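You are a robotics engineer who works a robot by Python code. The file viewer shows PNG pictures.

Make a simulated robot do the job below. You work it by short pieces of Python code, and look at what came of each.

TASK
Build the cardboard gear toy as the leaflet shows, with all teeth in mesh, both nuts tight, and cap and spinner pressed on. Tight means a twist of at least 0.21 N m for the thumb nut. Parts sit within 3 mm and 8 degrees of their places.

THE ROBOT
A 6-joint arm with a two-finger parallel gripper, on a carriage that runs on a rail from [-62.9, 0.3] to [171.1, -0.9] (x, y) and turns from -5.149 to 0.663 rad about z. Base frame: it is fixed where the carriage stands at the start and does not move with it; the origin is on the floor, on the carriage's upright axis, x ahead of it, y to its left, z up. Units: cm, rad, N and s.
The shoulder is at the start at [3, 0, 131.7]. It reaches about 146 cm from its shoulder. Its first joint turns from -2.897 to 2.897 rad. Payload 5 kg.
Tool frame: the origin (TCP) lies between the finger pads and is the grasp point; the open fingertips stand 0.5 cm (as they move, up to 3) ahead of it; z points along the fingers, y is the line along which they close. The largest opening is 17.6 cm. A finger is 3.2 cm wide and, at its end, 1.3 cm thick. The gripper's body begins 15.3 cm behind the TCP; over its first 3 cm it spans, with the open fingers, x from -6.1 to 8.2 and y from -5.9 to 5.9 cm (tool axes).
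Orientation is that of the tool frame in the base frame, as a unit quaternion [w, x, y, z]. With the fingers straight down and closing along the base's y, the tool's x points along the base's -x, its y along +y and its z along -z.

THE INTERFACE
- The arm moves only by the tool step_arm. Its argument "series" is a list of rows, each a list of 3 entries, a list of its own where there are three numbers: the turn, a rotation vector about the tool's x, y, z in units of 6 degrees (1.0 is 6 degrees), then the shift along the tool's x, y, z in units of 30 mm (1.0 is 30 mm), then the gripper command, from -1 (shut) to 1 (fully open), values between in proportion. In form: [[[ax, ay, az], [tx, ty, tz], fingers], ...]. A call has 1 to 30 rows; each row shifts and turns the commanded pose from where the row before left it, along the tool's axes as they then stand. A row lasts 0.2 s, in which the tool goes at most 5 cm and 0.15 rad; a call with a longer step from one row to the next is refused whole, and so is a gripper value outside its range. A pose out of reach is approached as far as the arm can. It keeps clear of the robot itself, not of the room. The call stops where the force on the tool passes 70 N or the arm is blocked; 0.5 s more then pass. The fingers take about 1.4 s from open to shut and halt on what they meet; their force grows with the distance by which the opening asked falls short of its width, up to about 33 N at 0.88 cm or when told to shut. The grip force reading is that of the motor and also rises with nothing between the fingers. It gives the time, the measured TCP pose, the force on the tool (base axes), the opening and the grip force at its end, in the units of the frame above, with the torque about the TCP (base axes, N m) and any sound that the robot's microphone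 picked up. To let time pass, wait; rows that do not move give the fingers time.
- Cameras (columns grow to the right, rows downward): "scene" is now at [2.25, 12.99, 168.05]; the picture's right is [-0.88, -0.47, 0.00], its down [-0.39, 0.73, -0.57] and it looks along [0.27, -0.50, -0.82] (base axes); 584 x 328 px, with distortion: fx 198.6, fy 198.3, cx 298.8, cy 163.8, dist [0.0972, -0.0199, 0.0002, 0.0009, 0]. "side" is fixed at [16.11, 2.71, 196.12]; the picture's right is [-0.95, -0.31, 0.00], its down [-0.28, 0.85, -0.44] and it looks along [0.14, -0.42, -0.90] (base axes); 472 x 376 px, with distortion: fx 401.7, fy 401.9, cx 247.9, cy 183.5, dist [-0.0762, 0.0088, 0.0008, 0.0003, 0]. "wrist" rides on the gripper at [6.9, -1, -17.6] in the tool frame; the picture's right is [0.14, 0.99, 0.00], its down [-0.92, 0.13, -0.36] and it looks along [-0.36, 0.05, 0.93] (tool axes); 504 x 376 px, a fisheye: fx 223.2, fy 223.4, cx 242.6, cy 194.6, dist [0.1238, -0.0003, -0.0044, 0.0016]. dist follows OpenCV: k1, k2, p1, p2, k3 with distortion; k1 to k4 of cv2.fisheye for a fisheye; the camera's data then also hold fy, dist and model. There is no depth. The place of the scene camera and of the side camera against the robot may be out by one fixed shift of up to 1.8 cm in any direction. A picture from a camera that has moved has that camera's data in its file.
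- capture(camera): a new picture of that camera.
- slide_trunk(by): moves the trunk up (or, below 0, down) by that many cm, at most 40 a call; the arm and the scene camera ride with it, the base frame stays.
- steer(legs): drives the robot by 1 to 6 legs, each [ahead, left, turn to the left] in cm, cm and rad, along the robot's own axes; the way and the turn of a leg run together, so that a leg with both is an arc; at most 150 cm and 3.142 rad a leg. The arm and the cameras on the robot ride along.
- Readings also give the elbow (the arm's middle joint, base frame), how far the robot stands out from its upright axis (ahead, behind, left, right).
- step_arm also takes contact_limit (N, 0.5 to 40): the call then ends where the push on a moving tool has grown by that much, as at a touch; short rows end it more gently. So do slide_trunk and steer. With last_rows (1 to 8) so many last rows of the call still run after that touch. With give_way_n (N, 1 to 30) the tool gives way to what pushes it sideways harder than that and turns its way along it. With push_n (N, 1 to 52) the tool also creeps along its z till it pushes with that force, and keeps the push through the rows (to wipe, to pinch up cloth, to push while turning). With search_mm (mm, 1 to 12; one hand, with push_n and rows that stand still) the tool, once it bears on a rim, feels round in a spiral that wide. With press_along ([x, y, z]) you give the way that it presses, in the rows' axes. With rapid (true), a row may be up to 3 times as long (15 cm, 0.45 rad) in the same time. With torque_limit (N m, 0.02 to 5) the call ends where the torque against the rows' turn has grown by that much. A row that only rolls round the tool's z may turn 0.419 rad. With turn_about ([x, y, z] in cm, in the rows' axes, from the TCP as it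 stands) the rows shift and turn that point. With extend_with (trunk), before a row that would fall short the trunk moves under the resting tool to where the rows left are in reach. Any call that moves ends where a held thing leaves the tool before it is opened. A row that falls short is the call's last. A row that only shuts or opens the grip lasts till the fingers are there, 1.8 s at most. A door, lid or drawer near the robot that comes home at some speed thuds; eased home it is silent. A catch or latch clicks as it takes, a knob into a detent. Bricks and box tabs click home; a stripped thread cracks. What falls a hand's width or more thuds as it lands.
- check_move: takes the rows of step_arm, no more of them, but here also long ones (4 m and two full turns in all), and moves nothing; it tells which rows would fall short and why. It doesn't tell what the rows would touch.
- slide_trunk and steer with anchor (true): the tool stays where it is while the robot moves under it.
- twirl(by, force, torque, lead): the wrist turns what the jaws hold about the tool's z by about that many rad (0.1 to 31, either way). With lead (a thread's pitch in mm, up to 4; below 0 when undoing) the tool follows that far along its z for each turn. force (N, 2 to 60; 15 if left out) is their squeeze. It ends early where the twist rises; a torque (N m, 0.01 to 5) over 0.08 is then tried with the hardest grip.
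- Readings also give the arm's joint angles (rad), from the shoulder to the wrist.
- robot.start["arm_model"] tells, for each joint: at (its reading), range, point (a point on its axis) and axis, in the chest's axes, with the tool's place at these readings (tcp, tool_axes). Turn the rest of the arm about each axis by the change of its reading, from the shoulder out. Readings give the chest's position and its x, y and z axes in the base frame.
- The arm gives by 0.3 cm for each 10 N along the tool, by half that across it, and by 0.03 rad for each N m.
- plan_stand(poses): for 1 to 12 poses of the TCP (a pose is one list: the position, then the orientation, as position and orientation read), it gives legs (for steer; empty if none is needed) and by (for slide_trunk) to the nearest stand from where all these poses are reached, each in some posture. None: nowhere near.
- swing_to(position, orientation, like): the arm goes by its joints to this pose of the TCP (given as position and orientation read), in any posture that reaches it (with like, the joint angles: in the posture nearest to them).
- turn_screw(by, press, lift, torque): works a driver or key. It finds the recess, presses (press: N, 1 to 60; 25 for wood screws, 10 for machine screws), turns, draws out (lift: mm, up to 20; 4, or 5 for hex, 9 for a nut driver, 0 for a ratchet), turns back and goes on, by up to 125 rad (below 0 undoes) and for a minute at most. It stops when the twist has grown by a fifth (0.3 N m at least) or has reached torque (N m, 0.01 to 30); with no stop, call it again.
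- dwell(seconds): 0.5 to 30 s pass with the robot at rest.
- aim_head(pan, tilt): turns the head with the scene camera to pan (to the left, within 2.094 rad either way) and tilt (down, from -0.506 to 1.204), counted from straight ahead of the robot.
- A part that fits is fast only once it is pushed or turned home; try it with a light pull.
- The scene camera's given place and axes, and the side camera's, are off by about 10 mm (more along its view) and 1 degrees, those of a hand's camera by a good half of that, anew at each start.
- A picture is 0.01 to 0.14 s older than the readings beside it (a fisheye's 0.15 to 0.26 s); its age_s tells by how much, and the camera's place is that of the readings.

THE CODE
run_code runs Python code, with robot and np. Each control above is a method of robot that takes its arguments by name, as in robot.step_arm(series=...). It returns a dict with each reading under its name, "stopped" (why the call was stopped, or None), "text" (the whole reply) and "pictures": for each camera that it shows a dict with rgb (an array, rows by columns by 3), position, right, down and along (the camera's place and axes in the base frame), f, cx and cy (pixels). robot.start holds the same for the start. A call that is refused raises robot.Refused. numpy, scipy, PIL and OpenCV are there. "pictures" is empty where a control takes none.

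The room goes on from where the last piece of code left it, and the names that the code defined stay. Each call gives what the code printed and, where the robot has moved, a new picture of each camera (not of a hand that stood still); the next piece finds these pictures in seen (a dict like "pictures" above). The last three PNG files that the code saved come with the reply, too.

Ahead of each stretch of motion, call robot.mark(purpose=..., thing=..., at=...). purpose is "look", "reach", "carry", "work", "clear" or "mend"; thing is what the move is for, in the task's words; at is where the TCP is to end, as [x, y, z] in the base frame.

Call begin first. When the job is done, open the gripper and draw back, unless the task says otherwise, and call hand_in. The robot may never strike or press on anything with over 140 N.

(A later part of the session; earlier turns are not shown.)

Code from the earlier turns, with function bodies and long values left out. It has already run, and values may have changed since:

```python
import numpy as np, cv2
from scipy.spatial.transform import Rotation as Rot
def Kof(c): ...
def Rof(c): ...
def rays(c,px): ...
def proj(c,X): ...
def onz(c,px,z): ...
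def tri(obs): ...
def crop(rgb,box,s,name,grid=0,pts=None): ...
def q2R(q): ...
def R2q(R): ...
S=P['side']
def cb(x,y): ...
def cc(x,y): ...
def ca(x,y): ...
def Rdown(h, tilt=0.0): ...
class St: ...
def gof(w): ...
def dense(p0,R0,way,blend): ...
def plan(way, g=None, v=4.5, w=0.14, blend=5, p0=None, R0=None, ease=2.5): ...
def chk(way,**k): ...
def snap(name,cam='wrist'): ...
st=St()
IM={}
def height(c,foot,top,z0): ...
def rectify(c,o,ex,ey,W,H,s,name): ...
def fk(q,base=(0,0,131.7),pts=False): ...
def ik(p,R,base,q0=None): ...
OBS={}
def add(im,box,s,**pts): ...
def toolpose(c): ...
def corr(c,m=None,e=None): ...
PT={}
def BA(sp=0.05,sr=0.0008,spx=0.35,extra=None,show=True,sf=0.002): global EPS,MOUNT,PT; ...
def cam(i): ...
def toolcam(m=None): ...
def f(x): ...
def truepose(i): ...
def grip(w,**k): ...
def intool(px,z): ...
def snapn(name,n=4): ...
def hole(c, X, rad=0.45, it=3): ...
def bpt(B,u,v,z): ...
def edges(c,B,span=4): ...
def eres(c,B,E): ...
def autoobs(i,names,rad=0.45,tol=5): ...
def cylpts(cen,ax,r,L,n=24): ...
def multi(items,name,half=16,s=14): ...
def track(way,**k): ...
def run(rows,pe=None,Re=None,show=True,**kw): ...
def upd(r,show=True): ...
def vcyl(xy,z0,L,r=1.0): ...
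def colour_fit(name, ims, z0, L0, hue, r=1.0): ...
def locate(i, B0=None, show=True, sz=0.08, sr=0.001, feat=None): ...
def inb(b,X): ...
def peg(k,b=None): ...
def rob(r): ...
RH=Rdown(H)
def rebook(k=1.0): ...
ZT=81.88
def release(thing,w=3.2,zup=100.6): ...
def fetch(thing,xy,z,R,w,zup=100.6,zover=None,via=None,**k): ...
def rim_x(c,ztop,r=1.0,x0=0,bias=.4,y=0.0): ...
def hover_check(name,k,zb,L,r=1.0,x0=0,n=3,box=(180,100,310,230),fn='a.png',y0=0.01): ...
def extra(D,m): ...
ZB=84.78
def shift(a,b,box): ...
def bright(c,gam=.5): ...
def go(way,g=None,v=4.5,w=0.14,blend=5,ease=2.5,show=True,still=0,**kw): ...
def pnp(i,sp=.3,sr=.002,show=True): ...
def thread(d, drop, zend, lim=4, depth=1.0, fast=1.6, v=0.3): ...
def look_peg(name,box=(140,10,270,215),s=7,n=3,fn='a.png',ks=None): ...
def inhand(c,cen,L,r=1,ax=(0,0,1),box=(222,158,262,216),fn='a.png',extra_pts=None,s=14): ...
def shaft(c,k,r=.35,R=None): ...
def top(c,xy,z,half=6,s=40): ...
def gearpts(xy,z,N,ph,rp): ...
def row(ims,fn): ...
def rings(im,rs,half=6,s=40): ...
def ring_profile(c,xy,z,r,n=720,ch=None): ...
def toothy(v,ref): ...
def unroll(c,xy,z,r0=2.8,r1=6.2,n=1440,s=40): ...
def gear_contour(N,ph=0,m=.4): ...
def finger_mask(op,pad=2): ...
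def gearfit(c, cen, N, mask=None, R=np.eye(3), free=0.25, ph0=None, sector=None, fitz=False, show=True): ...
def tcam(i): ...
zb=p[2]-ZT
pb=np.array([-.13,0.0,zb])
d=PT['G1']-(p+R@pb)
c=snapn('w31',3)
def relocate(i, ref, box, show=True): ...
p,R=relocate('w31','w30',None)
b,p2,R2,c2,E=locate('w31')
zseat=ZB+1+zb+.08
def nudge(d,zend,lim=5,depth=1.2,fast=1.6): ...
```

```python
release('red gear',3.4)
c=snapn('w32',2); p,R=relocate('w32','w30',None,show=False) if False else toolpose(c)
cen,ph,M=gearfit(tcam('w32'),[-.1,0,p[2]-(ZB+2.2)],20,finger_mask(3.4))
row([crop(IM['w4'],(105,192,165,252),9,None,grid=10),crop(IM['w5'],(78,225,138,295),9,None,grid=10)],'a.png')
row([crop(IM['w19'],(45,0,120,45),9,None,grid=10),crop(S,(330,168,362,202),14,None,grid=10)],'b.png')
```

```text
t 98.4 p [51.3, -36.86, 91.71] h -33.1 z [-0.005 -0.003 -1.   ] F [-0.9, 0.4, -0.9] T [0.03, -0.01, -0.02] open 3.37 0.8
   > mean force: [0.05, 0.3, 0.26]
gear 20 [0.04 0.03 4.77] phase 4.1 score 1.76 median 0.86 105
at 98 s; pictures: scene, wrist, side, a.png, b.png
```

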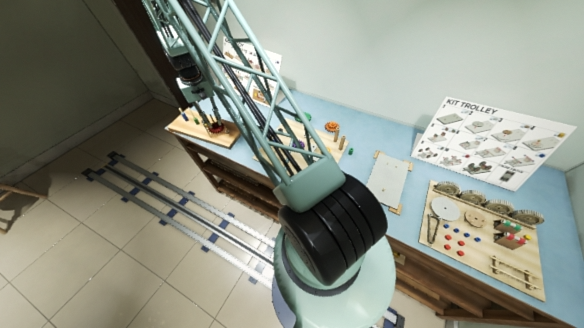

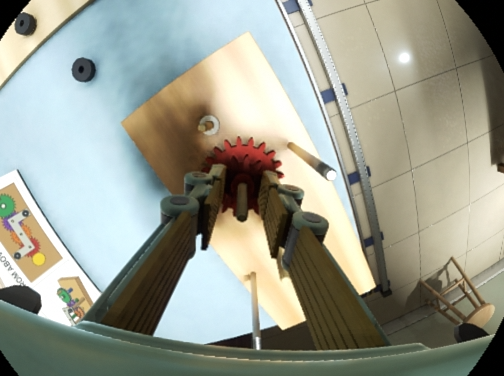

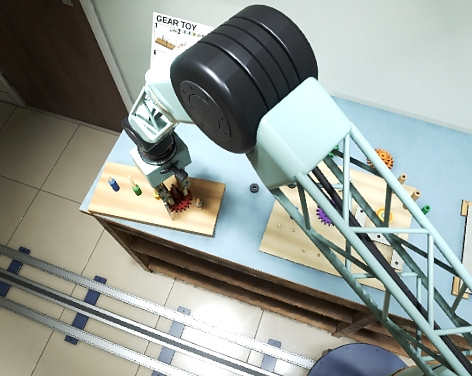

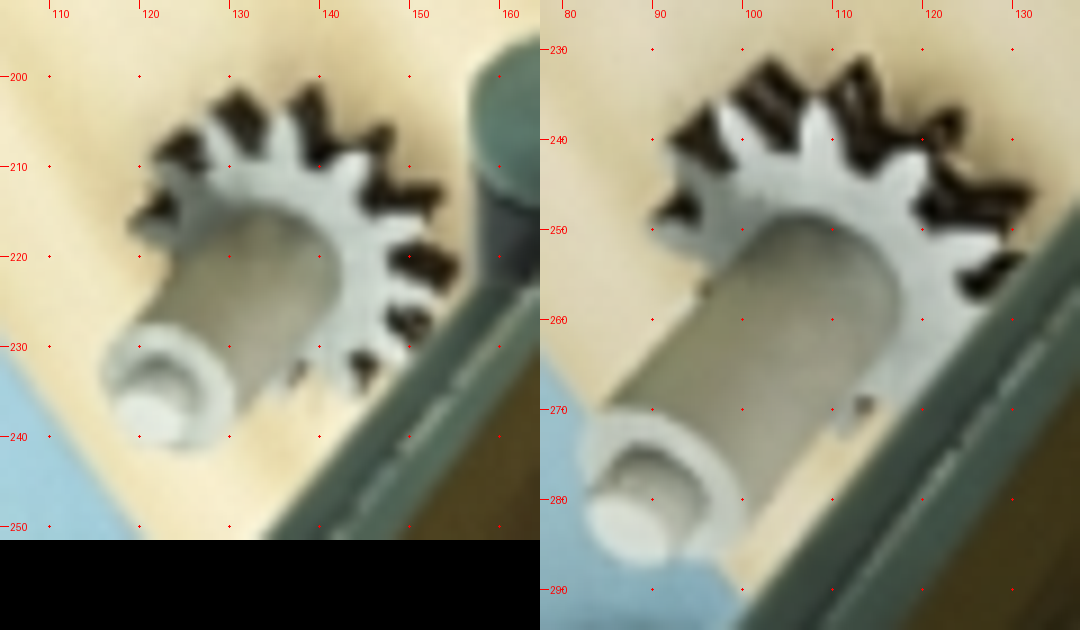

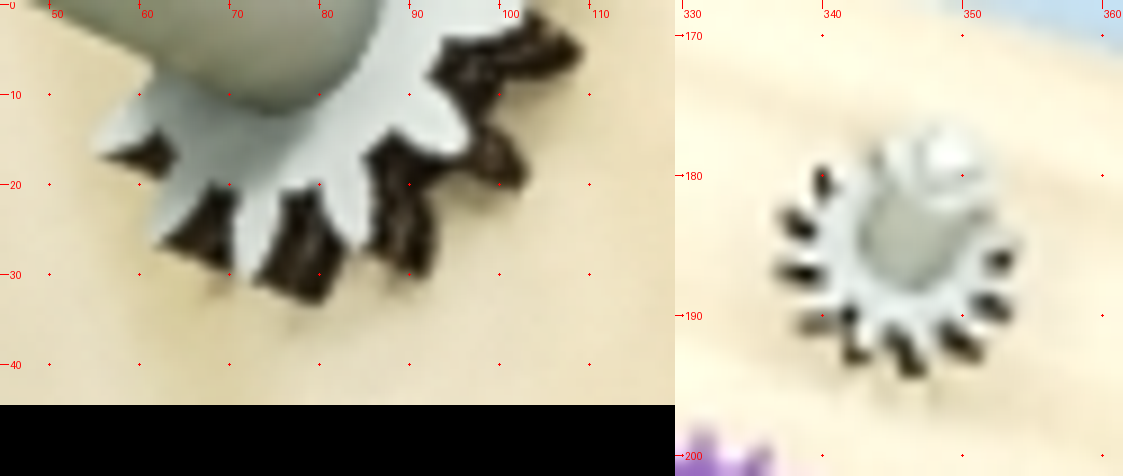

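```python
ZTR=82.72
g0=onz(cam('w4'),(135,221),ZTR+1.2)[0]
for i in ['w4','w5','w2']:
    cen,ph,M=gearfit(cam(i),g0,12,finger_mask(IM[i]['open']),free=.5); g0=cen if i=='w4' else g0
def zat(c,px,xy):
    d=rays(c,px)[0]; t=((xy[:2]-c['position'][:2])@d[:2])/(d[:2]@d[:2]); return c['position']+t*d
for i,px in [('w4',(121.2,237.8)),('w5',(87.8,283.3)),('w4',(123.2,234.6)),('w5',(90.8,278.8))]: print(zat(cam(i),px,g0).round(2))
print(g0)
```

```text
gear 12 [  4.33 -58.17  83.92] phase 26.6 score 1.43 median 0.96 60
gear 12 [  4.29 -58.33  83.92] phase 22.9 score 1.78 median 0.96 120
gear 12 [  4.39 -58.24  83.92] phase 22.1 score 1.74 median 1.15 120
[  4.32 -58.18  88.75]
[  4.27 -58.19  88.76]
[  4.25 -58.2   88.05]
[  4.23 -58.21  88.12]
[  4.32502743 -58.17452458  83.92      ]
at 98 s; pictures: none, as the robot has not moved
```

```python
PT['pin']=np.array([4.32,-58.22,88.76])
st.cp=st.cp+[-.08,-.02,.05]
fetch('grey pinion',PT['pin'],88.45,RH,3.8,via=[((38,-43,101.5),RH,gof(3.8))],zover=97,ease=3.5,still=2)
c=snapn('w33',2); zb=st.p[2]-ZTR
cen,ph,M=gearfit(tcam('w33'),[0,0,zb-1.2],12,finger_mask(3.8))
crop(bright(c,.7),(195,135,290,230),7,'a.png',grid=10,pts=np.r_[M[::2],proj(toolcam(),cylpts([cen[0],cen[1],zb-5.4],[0,0,1],1.2,0))]);
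```

```text
t 102.6 p [4.22, -58.04, 88.46] h -33.2 z [ 0.002  0.001 -1.   ] F [0.1, -0.3, 0.1] T [-0.03, 0.0, -0.02] open 3.78 0.1
   > mean force: [-0.06, 0.18, -0.88]
   err [-0.1   0.18  0.01] [ 0.08 -0.14 -0.24]
gear 12 [-0.06 -0.2   4.54] phase 3.1 score 1.18 median 0.72 70
at 103 s; pictures: scene, wrist, side, a.png
```

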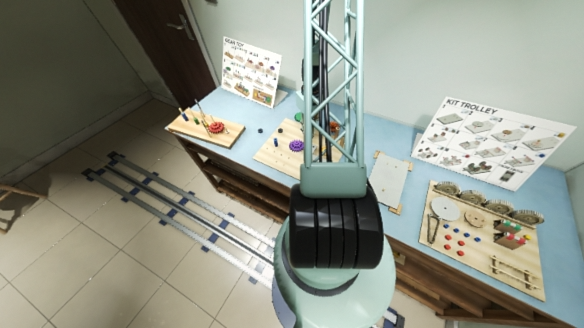

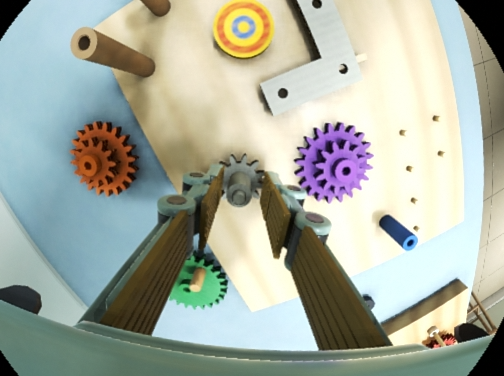

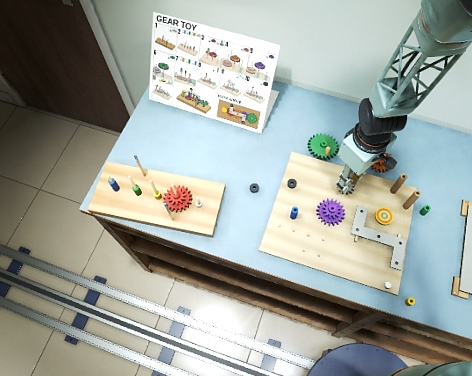

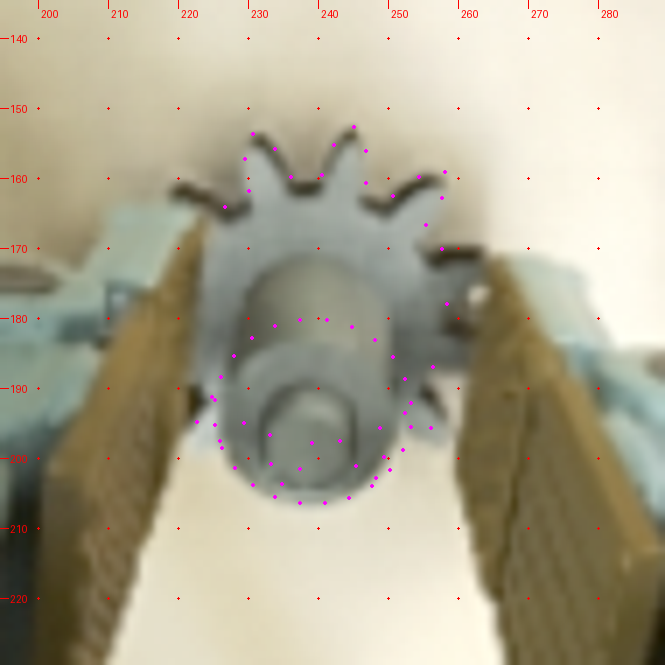

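```python
grip(1.35)
tg=PT['G0']+[0,0,zb+1.0]-RH@[-.12,0,0]
robot.mark(purpose='carry',thing='grey pinion',at=[tg[0],tg[1],ZB+1+zb])
go([(st.cp+[0,0,9],None),(tg+[-4,-2,1.5],RH),(tg,RH)],blend=[7,3],ease=3.5,still=3)
c=snapn('w34',3); cen,ph,M=gearfit(tcam('w34'),[-.1,0,zb-1.2],12,finger_mask(2.2))
b,p2,R2,c2,E=locate('w34'); print(R2.T@(peg('G0',b)-p2),p2,st.cp)
crop(bright(c,.7),(190,120,340,290),7,'a.png',grid=10,pts=np.r_[M[::2],proj(c2,[peg(k,b) for k in ['G0f','G1','Pa','Paf','G2','Pb','Pbf']])]);
```

```text
t 103.5 p [4.22, -58.06, 88.43] h -33.2 z [ 0.002  0.001 -1.   ] F [-0.6, -0.5, 0.2] T [-0.01, -0.01, 0.02] open 2.19 26.1
   > mean force: [0.03, 0.1, -0.03]
t 107.4 p [44.88, -37.77, 96.35] h -33.2 z [ 0.002  0.001 -1.   ] F [0.4, 0.5, 0.2] T [-0.02, -0.03, 0.0] open 2.19 25.8
   > mean force: [0.05, 0.04, -0.55]
   err [ 0.12 -0.02 -0.1 ] [ 0.08 -0.14 -0.24]
gear 12 [-0.06 -0.04  4.54] phase 4.7 score 1.16 median 0.54 42
w34 [0, 39, 38, 58] B [ 58.15 -36.01] 0.1173 dz -0.10 [0.   0.02] mad 0.15
[-0.04667516 -0.05122778  6.40823485] [ 44.78460881 -37.56607413  96.20824349] [ 44.76015233 -37.74781132  96.452921  ]
at 107 s; pictures: scene, wrist, side, a.png
```

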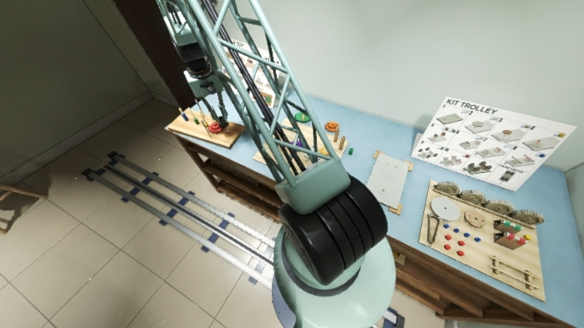

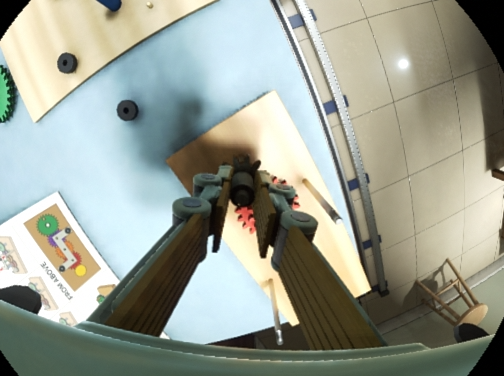

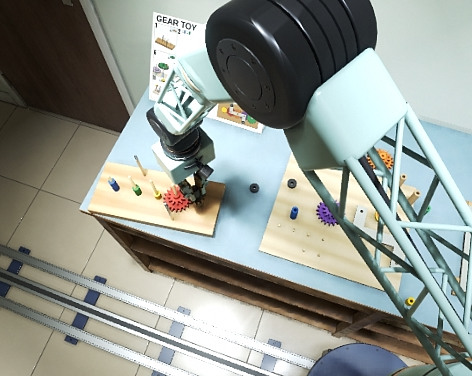

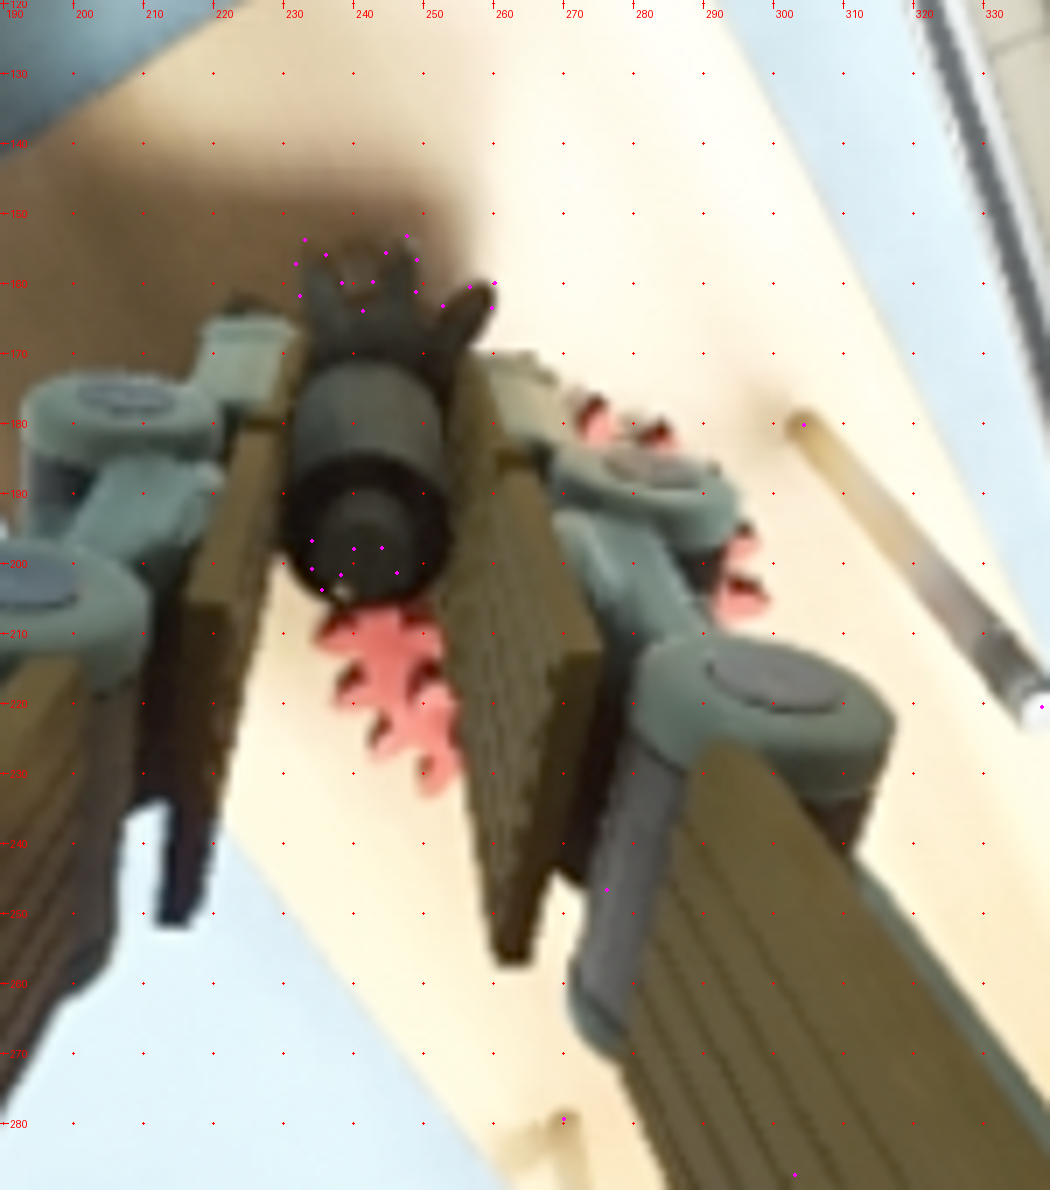

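```python
add('w34',(190,120),7,Paf=(803,425),Pa=(1040,712),Pbf=(563,1122))
autoobs('w34',['nut1','nut2'],rad=.35,tol=4)
p,R=pnp('w34'); print(p,R.T@(PT['G0']-p),intool((241.6,195.5),zb-5.4))
m=finger_mask(2.2,1).astype(np.uint8); cv2.circle(m,(242,195),13,1,-1); cv2.circle(m,(242,175),24,1,-1)
cr,phr,M=gearfit(cam('w34'),np.r_[PT['G1'][:2],ZB+2.2],20,m>0,free=.1)
def tool_phase(R,ph,N):
    v=R@[np.cos(np.radians(ph)),np.sin(np.radians(ph)),0]; return np.degrees(np.arctan2(v[1],v[0]))%(360/N)
def mesh_turn(phA,NA,phB,NB,alpha):
    # turn (deg, about base z) that gear B needs; alpha: direction from A to B
    e=(180-NA*(phA-alpha)-NB*(phB-alpha-180)+180)%360-180
    return e/NB
AX=np.degrees(np.arctan2(*(PT['G4']-PT['G0'])[1::-1])); print('axis',AX)
print('red after release',tool_phase(toolpose(IM['w32'])[1],4.1,20))
php=tool_phase(R,ph,12); dh=mesh_turn(phr,20,php,12,AX+180); print(php,dh)
crop(bright(c,.7),(220,165,310,245),9,'a.png',pts=M);
```

```text
nut1 [-0.1 -0.5] 27; nut2 [ 0.1 -0.1] 32; 
w34 eps [-0.01 -0.11 -0.13] [-0.01 -0.02 -0.03] {'Paf': [-0.2, 0.4], 'Pa': [-0.2, -0.2], 'Pbf': [0.4, -0.1], 'nut1': [0.2, 0.2], 'nut2': [-0.2, -0.4]}
[ 44.77436339 -37.67371219  96.1793594 ] [-0.14181081 -0.0740426   6.46641648] [-0.19983535  0.02088134  0.34      ]
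gear 20 [ 51.22 -36.95  86.98] phase 17.1 score 1.58 median 1.16 33
axis 6.941753402964193
red after release 16.59032918759752
22.212084984487234 12.820744219540453
at 107 s; pictures: a.png
```

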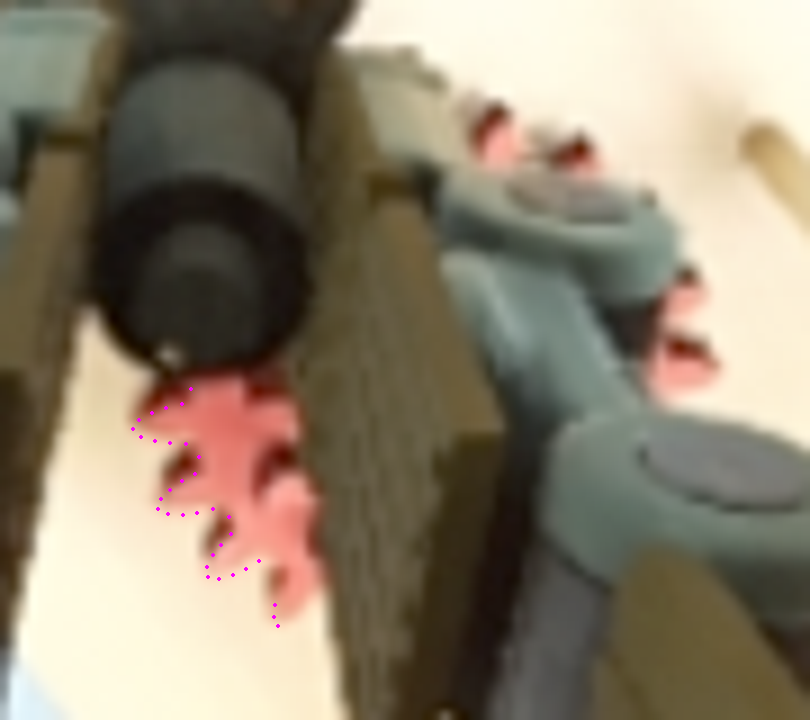

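```python
def Rz(d): return Rot.from_euler('z',d,degrees=True).as_matrix()
def thread_mesh(d,pb,drop,dturn,zmesh,zseat,lim=4.5,v=.3):
    # drop: way to the tip; zmesh: commanded TCP z at which the teeth meet
    R0=st.cR.copy(); R1=Rz(dturn)@R0; xy=st.cp[:2]+np.array(d)[:2]; zt=st.cp[2]-drop
    xy1=xy+(R0@pb-R1@pb)[:2]
    way=[(np.r_[xy,min(st.cp[2]-.03,zt+.45)],R0),(np.r_[xy,zt-.6],R0),(np.r_[xy1,zmesh+.4],R1),(np.r_[xy1,zseat],R1)]
    st.plan=(xy1,R1,zmesh,zseat)
    return go(way,blend=.1,v=v,w=.05,ease=.7,contact_limit=lim)
pb=np.array([-.11,0,zb]); d=R@np.array([0.0,-.06,0]); dz=p[2]-st.cp[2]; print(dz)
dz=-.18
r=thread_mesh(d,pb,.75,dh,ZB+2.2+zb-dz,ZB+1+zb+.05-dz)
print(st.plan[2:])
```

```text
-0.27356159709952976
t 109.0 p [44.74, -37.93, 95.52] h -33.2 z [ 0.002  0.001 -1.   ] F [-1.1, 1.0, 1.4] T [-0.02, -0.02, -0.02] open 2.19 25.6
   > stopped in row 5: the force on the tool changed by as much as was asked; the commanded pose now lies on the row's line, as far along as the tool got
(np.float64(92.9), np.float64(91.75))
at 109 s; pictures: scene, wrist, side
```

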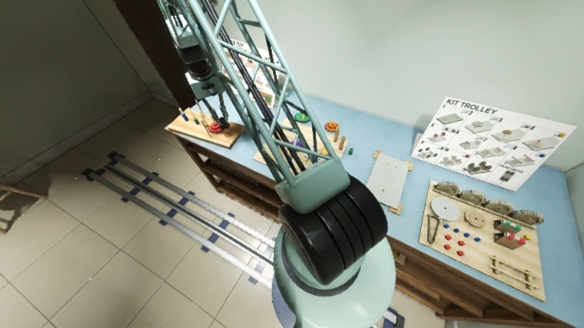

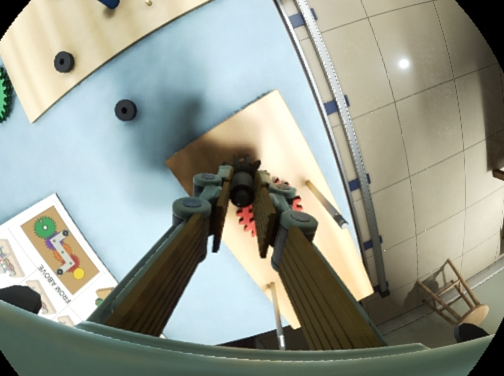

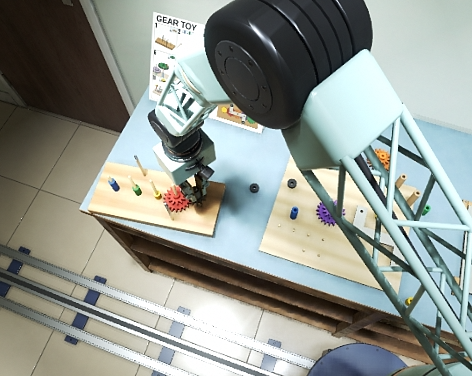

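```python
c=snapn('w35',3)
p,R=relocate('w35','w34',None); print(p,st.cp,R.T@(PT['G0']-p))
b,p2,R2,c2,E=locate('w35'); print(R2.T@(peg('G0',b)-p2))
print(shift(IM['w34'],c,(230,168,254,204)), R.T@np.array(st.r['force']))
```

```text
w35 eps [-0.08  0.01 -0.11] [-0.   -0.06  0.02] {'Paf': [-0.1, 0.4], 'Pa': [-0.3, -0.3], 'Pbf': [0.6, 0.1], 'nut1': [0.1, 0.2], 'nut2': [-0.1, -0.4]}
[ 44.74051307 -37.81384045  95.31125816] [ 44.72742338 -37.79809968  95.51939905] [-0.09727573  0.07195847  5.59819624]
w35 [0, 38, 19, 60] B [ 58.23 -36.13] 0.1163 dz -0.07 [0.   0.01] mad 0.16
[-3.28976497e-03  1.05709674e-01  5.55492824e+00]
(array([-0.09, -0.07], dtype=float32), 0.984) [ 1.46679144  0.23571593 -1.40105706]
at 109 s; pictures: none, as the robot has not moved
```

```python
def glide(d,dz=0,n=4):
    # a small sideways shift, eased over n rows
    s=(1-np.cos(np.pi*np.arange(n+1)/n))/2; v=st.cR.T@np.r_[np.array(d)[:2],dz]/3
    return [[[0,0,0],(v*k).tolist(),st.g] for k in np.diff(s)],st.cp+np.r_[np.array(d)[:2],dz]
def thread2(d,drop,zend,pb=None,dturn=0,zmesh=None,lim=4.5,v=.3,n=4,depth=.7,hold=.35):
    rows,p1=glide(d,-max(drop-hold,0),n); R0=st.cR.copy(); zt=st.cp[2]-drop
    way=[(np.r_[p1[:2],zt-depth],R0)]
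    if zmesh is not None:
        R1=Rz(dturn)@R0; xy1=p1[:2]+(R0@pb-R1@pb)[:2]; way+=[(np.r_[xy1,zmesh+.4],R1),(np.r_[xy1,zend],R1)]; st.plan=(xy1,R1,zmesh,zend)
    r2,pe,Re=plan(way,None,v,.05,.1,p0=p1,R0=R0,ease=1.5)
    return run(rows+r2,pe,Re,contact_limit=lim)
d=R@np.array([.08,.06,0])
r=thread2(d,0,91.75,pb,dh,92.9,n=3)
```

```text
t 112.9 p [44.69, -37.66, 91.66] h -20.5 z [-0.001 -0.004 -1.   ] F [0.7, 0.1, 0.6] T [-0.04, -0.02, -0.01] open 2.19 25.9
   err [ 0.01  0.07 -0.09] [-0.23  0.04 -0.33]
at 113 s; pictures: scene, wrist, side
```

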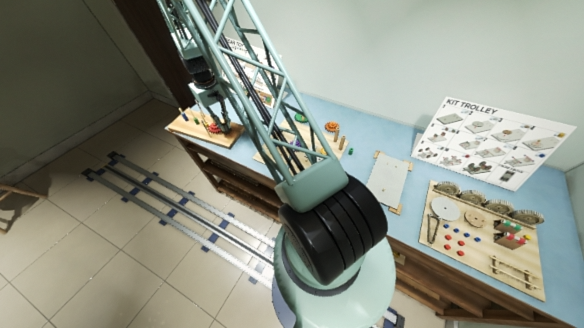

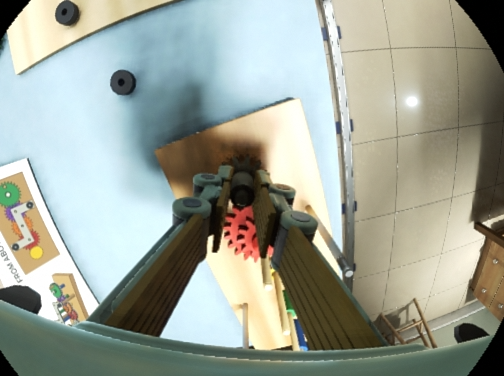

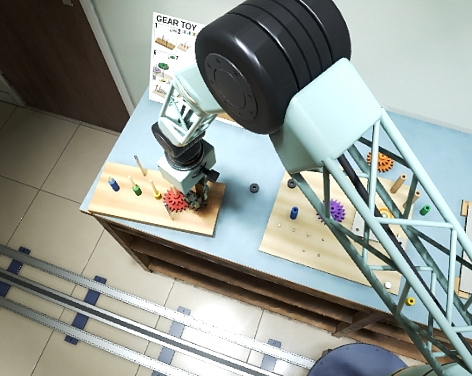

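```python
release('grey pinion',3.4)
c=snapn('w36',2)
PT['orange']=onz(cam('w4'),OBS[('w4','orange')],ZT+3.6)[0]; PT['tube1']=onz(cam('w4'),OBS[('w4','tube1')],92.6)[0]
autoobs('w33',['orange','tube1','purple','h3','h4','h5','blue2'],tol=6)
OBS[('w33','spin')]=np.array([243.2,26.5])
BA(extra=extra,show=False,sp=0.15,sr=.0015)
print({k:PT[k].round(2).tolist() for k in ['orange','tube1','tube2','purple','h1','h2','h3','h4','h5','spin','blue2','green2']})
row([crop(bright(c,.7),(200,135,300,270),6,None),crop(IM['w33'],(60,110,150,205),8,None,pts=proj(cam('w33'),PT['orange']))],'a.png')
for i in ['w33','w4','w5']: gearfit(cam(i),PT['orange']-[0,0,2.4],20,finger_mask(3.8),free=.3)
```

```text
t 113.5 p [44.72, -37.71, 91.65] h -20.5 z [-0.001 -0.006 -1.   ] F [-0.2, 0.6, -0.7] T [0.01, 0.01, -0.01] open 3.37 0.0
   > mean force: [0.11, 0.28, 0.1]
orange [-0.7 -0.5] 106; tube1 [-0.6 -0.8] 136; purple [ 1.  -0.6] 206; h4 [ 0.9 -0.2] 195; h5 [ 0.5 -0.4] 177; blue2 [ 0.9 -0.3] 186; 
mount [-0.26  0.06  0.24] [-0.05  0.33 -0.21] -0.0016 sd [0.06 0.06 0.11] [0.06 0.06 0.08]
{'orange': [-4.42, -71.63, 85.37], 'tube1': [-10.21, -61.84, 92.53], 'tube2': [-14.85, -57.73, 92.65], 'purple': [6.88, -48.41, 86.31], 'h1': [-14.58, -38.57, 84.6], 'h2': [-14.62, -44.78, 84.62], 'h3': [-8.2, -44.81, 84.63], 'h4': [-1.76, -44.89, 84.69], 'h5': [-1.87, -51.08, 84.54], 'spin': [-8.68, -51.85, 84.49], 'blue2': [17.18, -43.77, 87.91], 'green2': [-20.29, -57.67, 85.9]}
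gear 20 [ -4.43 -71.65  82.97] phase 11.3 score 1.91 median 1.04 200
gear 20 [ -4.43 -71.59  82.97] phase 11.3 score 2.09 median 1.41 200
gear 20 [ -4.46 -71.69  82.97] phase 10.8 score 2.48 median 1.56 149
at 114 s; pictures: scene, wrist, side, a.png
```

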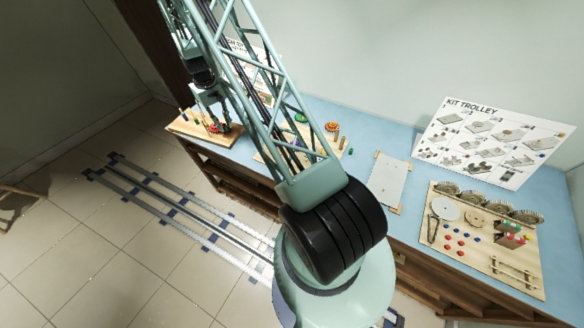

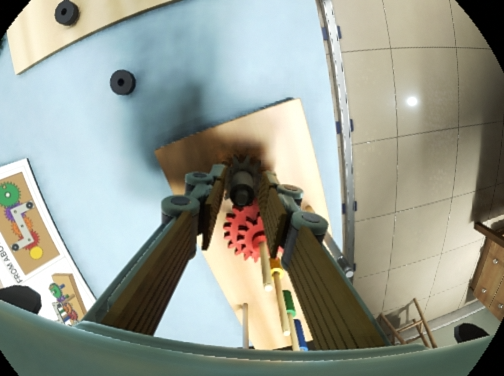

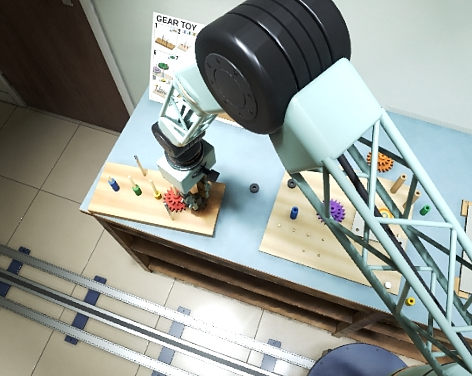

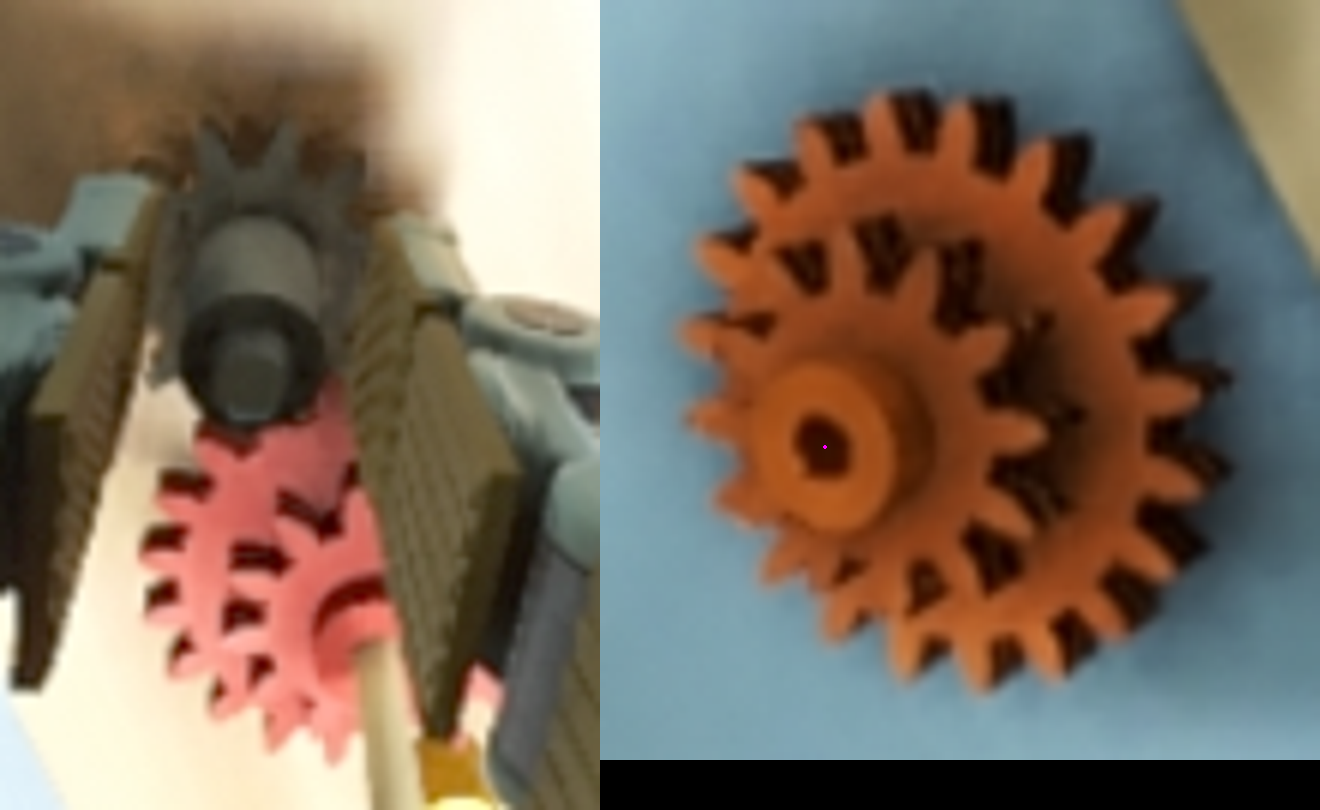

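```python
print(onz(S,[(283,84),(400,118)],ZT))
st.cR=Rz(-.2)@st.cR
fetch('orange gear',PT['orange'],87.62,RH,3.6,zup=98,via=[((30,-48,99.5),RH,gof(3.6))],zover=96,ease=3.5,still=2)
c=snapn('w37',2); zb=st.p[2]-ZT
cen,ph,M=gearfit(tcam('w37'),[0,0,zb-1.2],20,finger_mask(3.6),fitz=True)
```

```text
[[ 34.13415367 -92.49252231  81.88      ]
 [ -8.79383776 -91.18698763  81.88      ]]
t 118.0 p [-4.42, -71.7, 87.43] h -32.8 z [-0.002 -0.001 -1.   ] F [-0.3, 0.8, 1.7] T [-0.01, -0.02, 0.0] open 3.58 0.1
   > mean force: [-0.27, -0.16, 0.94]
   err [ 0.   -0.07 -0.19] [-0.08  0.14  0.23]
gear 20 [-0.13  0.1   4.7 ] phase 10.0 score 1.71 median 0.91 105
at 118 s; pictures: scene, wrist, side
```

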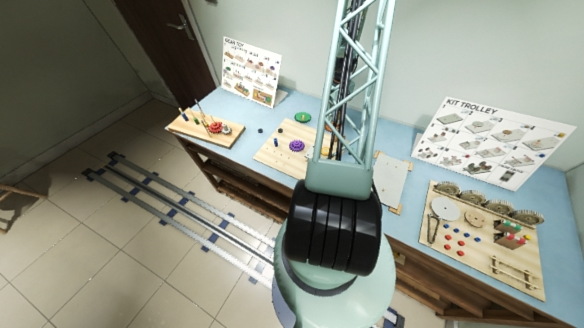

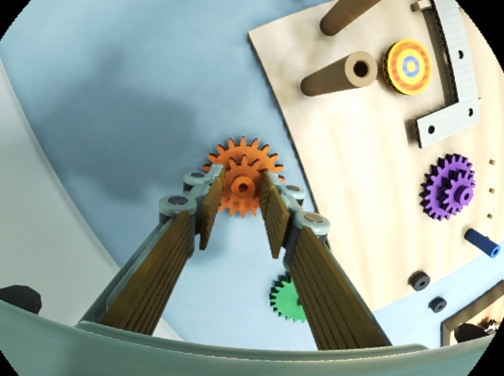

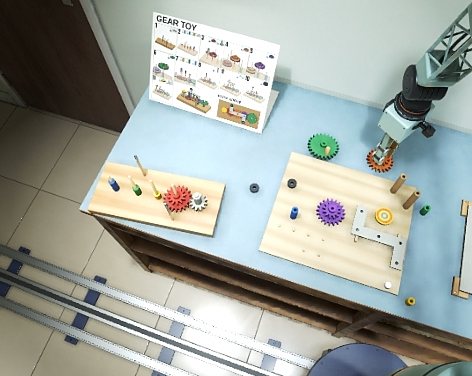

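```python
grip(1.35); zb=5.62
tg=PT['G2']+[0,0,zb+1.0]-RH@[-.13,0,0]
robot.mark(purpose='carry',thing='orange gear',at=[tg[0],tg[1],ZB+2.4+zb])
go([(st.cp+[0,0,12],None),(tg+[-6,-5,2],RH),(tg,RH)],blend=[8,4],ease=4,still=3)
c=snapn('w38',3); cen,ph,M=gearfit(tcam('w38'),[-.1,0,zb-1.2],20,finger_mask(2.2))
b,p2,R2,c2,E=locate('w38'); print(R2.T@(peg('G2',b)-p2),p2,st.cp)
crop(c,(160,45,300,230),7,'a.png',grid=10);
```

```text
t 118.8 p [-4.45, -71.67, 87.54] h -32.8 z [-0.002 -0.001 -1.   ] F [0.3, 0.4, -0.2] T [0.03, 0.0, -0.01] open 2.16 24.3
   > mean force: [-0.27, 0.03, 0.94]
t 124.1 p [57.4, -36.18, 102.21] h -32.8 z [-0.002  0.001 -1.   ] F [0.5, 0.5, 0.8] T [0.01, 0.02, -0.01] open 2.16 24.7
   > mean force: [0.34, 0.35, -0.41]
   err [-0.07  0.01 -0.14] [0.03 0.11 0.23]
gear 20 [0.03 0.01 4.42] phase 9.4 score 2.15 median 0.99 96
w38 [9, 39, 44, 64] B [ 58.23 -35.94] 0.117 dz -0.06 [0. 0.] mad 0.09
[-0.26398274  0.11350506  6.48518454] [ 57.35014458 -36.02042458 102.23597208] [ 57.46516809 -36.18991571 102.34904395]
at 124 s; pictures: scene, wrist, side, a.png
```

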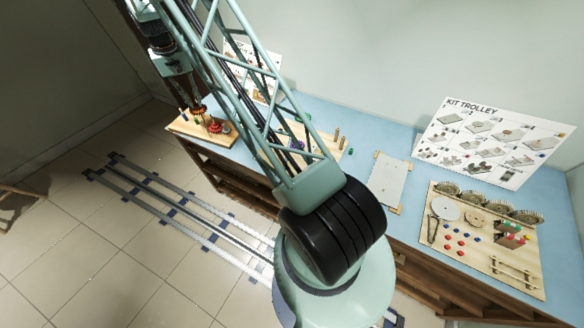

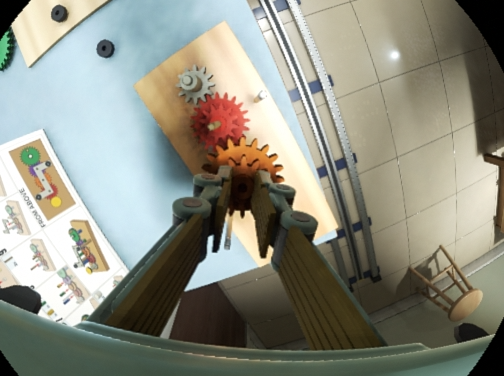

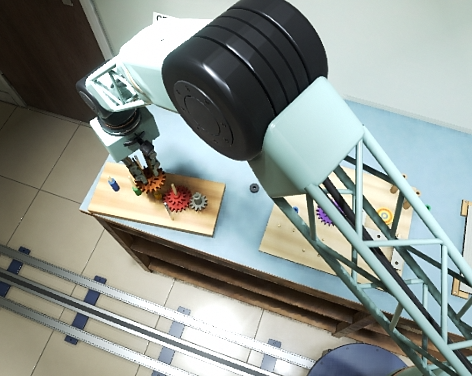

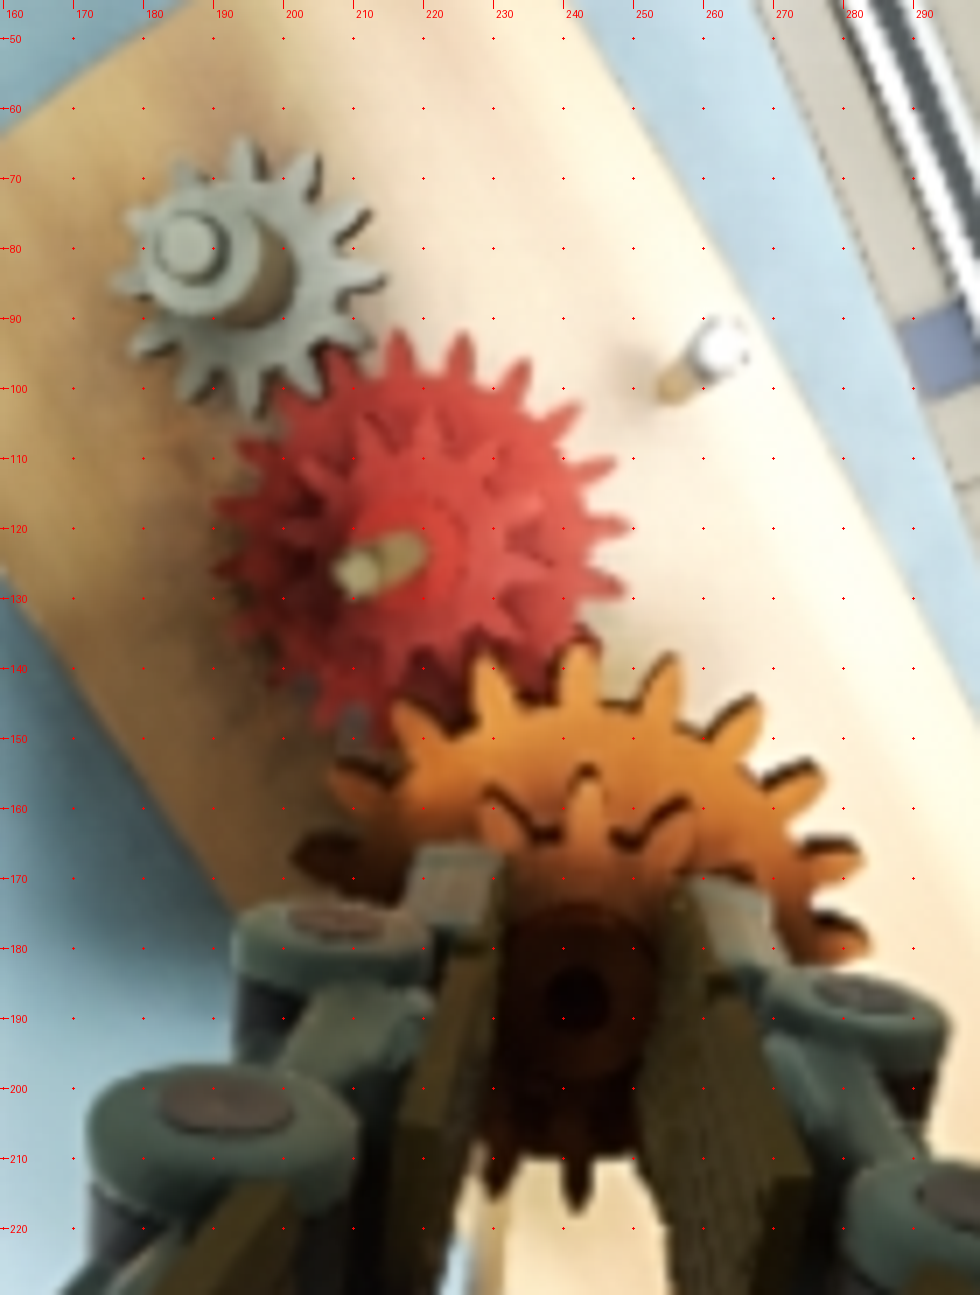

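```python
add('w38',(160,45),7,G1=(358,574),Pa=(719,347),Paf=(673,388),stub=(184,244))
PT['stub']=np.r_[PT['G0'][:2],ZB+7.04]
autoobs('w38',['nut1','nut2'],rad=.35,tol=4)
p,R=pnp('w38'); print(p,R.T@(PT['G2']-p),intool((242.1,187.4),zb-3.6))
m=finger_mask(2.2,1).astype(np.uint8); cv2.circle(m,(242,177),44,1,-1); m=m>0
cr,phr,M=gearfit(cam('w38'),np.r_[PT['G1'][:2],ZB+2.2],20,m,free=.1)
cs,phs,M2=gearfit(cam('w38'),np.r_[PT['G1'][:2],ZB+3.6],12,m,free=.1)
cq,phq,M3=gearfit(cam('w38'),np.r_[PT['G0'][:2],ZB+2.2],12,m,free=.1)
print('check pinion mesh',mesh_turn(phr,20,phq,12,AX+180))
pho=tool_phase(R,ph,20); dh=mesh_turn(phs,12,pho,20,AX); print(pho,dh)
crop(c,(180,85,260,160),9,'a.png',pts=M2[::1]);
```

```text
nut1 [ 0.4 -0.8] 37; nut2 [ 0.4 -0.7] 31; 
w38 eps [-0.07 -0.19 -0.09] [-0.01 -0.08  0.02] {'G1': [-0.1, 0.1], 'Pa': [0.1, -0.2], 'Paf': [-0.3, 0.1], 'stub': [0.1, 0.0], 'nut1': [0.2, 0.2], 'nut2': [-0.0, -0.1]}
[ 57.28039286 -36.20703084 102.20319938] [-0.28402788  0.11671635  6.473803  ] [-0.04615012  0.036512    2.02      ]
gear 20 [ 51.24 -36.99  86.98] phase 16.0 score 1.31 median 0.73 151
gear 12 [ 51.24 -37.02  88.38] phase 25.5 score 0.91 median 0.53 105
gear 12 [ 44.84 -37.8   86.98] phase 5.4 score 1.33 median 0.74 120
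check pinion mesh 1.4688946564288017
11.77626603090232 -6.972066566187005
at 124 s; pictures: a.png
```

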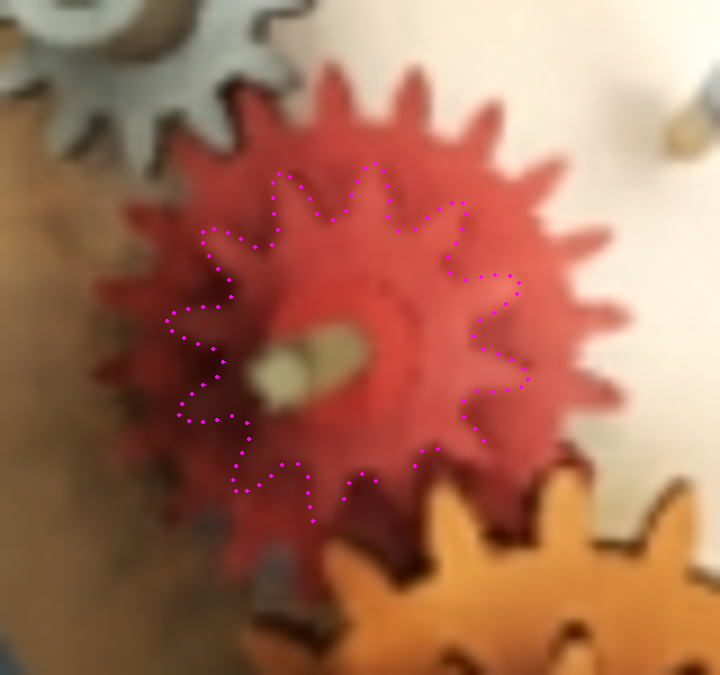

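```python
def slide_mesh(pb,dturn,zmesh,zseat,lim=4.5):
    R0=st.cR.copy(); R1=Rz(dturn)@R0; xy1=st.cp[:2]+(R0@pb-R1@pb)[:2]
    if st.cp[2]>zmesh+.7: r=go([(np.r_[xy1,zmesh+.55],R1)],v=1.6,w=.07,ease=1.5)
    else: r=go([(np.r_[xy1,st.cp[2]],R1)],v=1.6,w=.07,ease=1.5)
    return go([(np.r_[xy1,zseat],R1)],v=.3,ease=1,contact_limit=lim)
pb=np.array([-.01,.02,zb]); d=R@np.array([-.265,.095,0])
r=thread2(d,.85,None,n=5,depth=.9)
if not r['stopped'] and np.linalg.norm(r['force'])<4: r=slide_mesh(pb,dh,94.14,92.99)
```

```text
t 126.7 p [57.66, -36.2, 100.61] h -32.8 z [-0.005 -0.003 -1.   ] F [-3.4, -2.6, 1.0] T [-0.12, 0.12, -0.03] open 2.16 24.5
   err [-0.08  0.05  0.01] [-0.15  0.28  0.23]
at 127 s; pictures: scene, wrist, side
```

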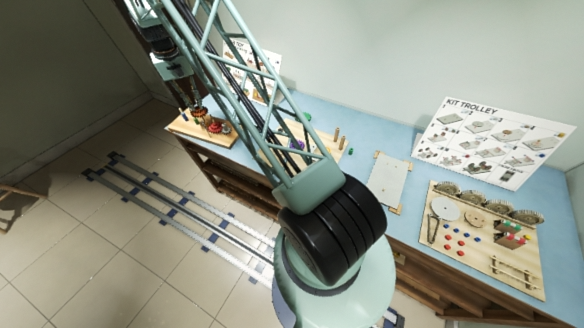

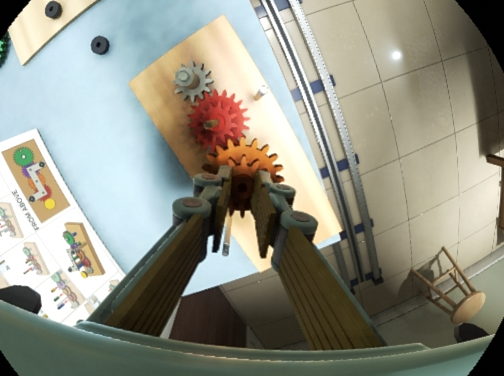

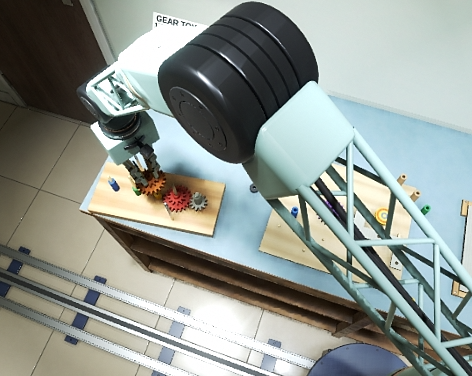

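```python
def slide_mesh(pb,dturn,zmesh,zseat,lim=4.5):
    F=np.array(st.r['force'])[:2]; nF=np.linalg.norm(F); rel=F*.016+F/nF*.025 if nF>1.6 else F*.01
    R0=st.cR.copy(); R1=Rz(dturn)@R0; xy1=st.cp[:2]+(R0@pb-R1@pb)[:2]+rel
    z1=min(st.cp[2],zmesh+.55)
    way=[(np.r_[st.cp[:2]+rel,st.cp[2]-.15*(st.cp[2]-z1)],R0),(np.r_[xy1,z1],R1)]
    r=go(way,v=1.5,w=.07,ease=2,blend=.3)
    return go([(np.r_[xy1,zseat],R1)],v=.3,ease=1,contact_limit=lim)
r=slide_mesh(pb,dh,94.14,92.99)
```

```text
t 128.4 p [57.67, -36.32, 94.67] h -39.9 z [ 0.001 -0.003 -1.   ] F [-3.2, 0.8, -0.2] T [0.04, 0.04, -0.01] open 2.16 24.5
   err [ 0.01 -0.01 -0.02] [-0.15 -0.07  0.09]
t 130.0 p [57.63, -36.27, 93.21] h -39.9 z [ 0.001 -0.004 -1.   ] F [-3.3, -1.8, -0.4] T [-0.07, 0.04, 0.01] open 2.16 23.8
   err [-0.03  0.04  0.22] [-0.25 -0.03  0.09]
at 130 s; pictures: scene, wrist, side
```

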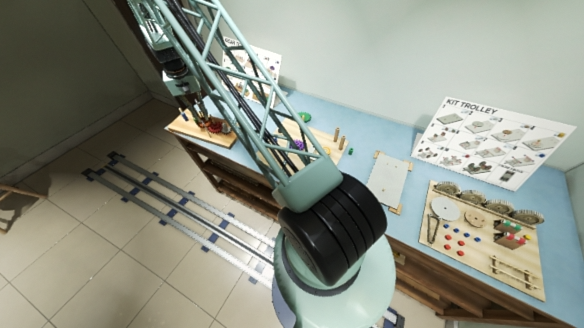

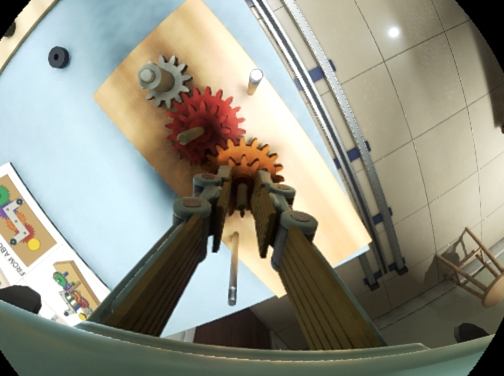

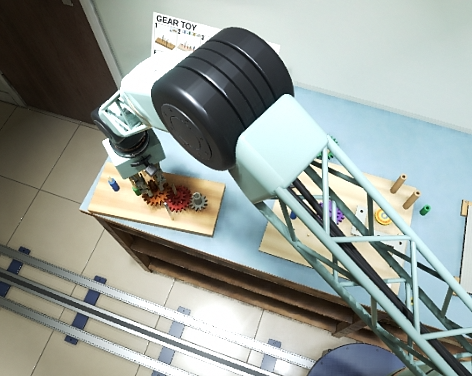

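```python
release('orange gear',3.4)
c=snapn('w39',2); crop(bright(c,.7),(150,70,300,230),6,'a.png')
fetch('purple gear',PT['purple'],88.55,RH,3.6,via=[((38,-42,101.5),RH,gof(3.6))],zover=97,ease=3.5,still=2)
c=snapn('w40',2); zb=st.p[2]-ZTR
cen,ph,M=gearfit(tcam('w40'),[0,0,zb-1.2],20,finger_mask(3.6),fitz=True)
```

```text
t 130.8 p [57.75, -36.2, 93.08] h -39.8 z [-0.001 -0.004 -1.   ] F [-0.3, 0.7, -0.1] T [0.01, 0.02, 0.03] open 3.35 0.1
   > mean force: [-1.11, -0.57, 0.49]
t 135.3 p [6.87, -48.23, 88.69] h -33.1 z [-0.002 -0.001 -1.   ] F [0.0, 0.1, 0.1] T [0.01, 0.03, -0.01] open 3.59 0.0
   > mean force: [0.36, -0.04, 0.03]
   err [-0.01  0.18  0.14] [-0.08  0.14 -0.1 ]
gear 20 [-0.07 -0.22  4.93] phase 12.2 score 1.60 median 0.75 107
at 135 s; pictures: scene, wrist, side, a.png
```

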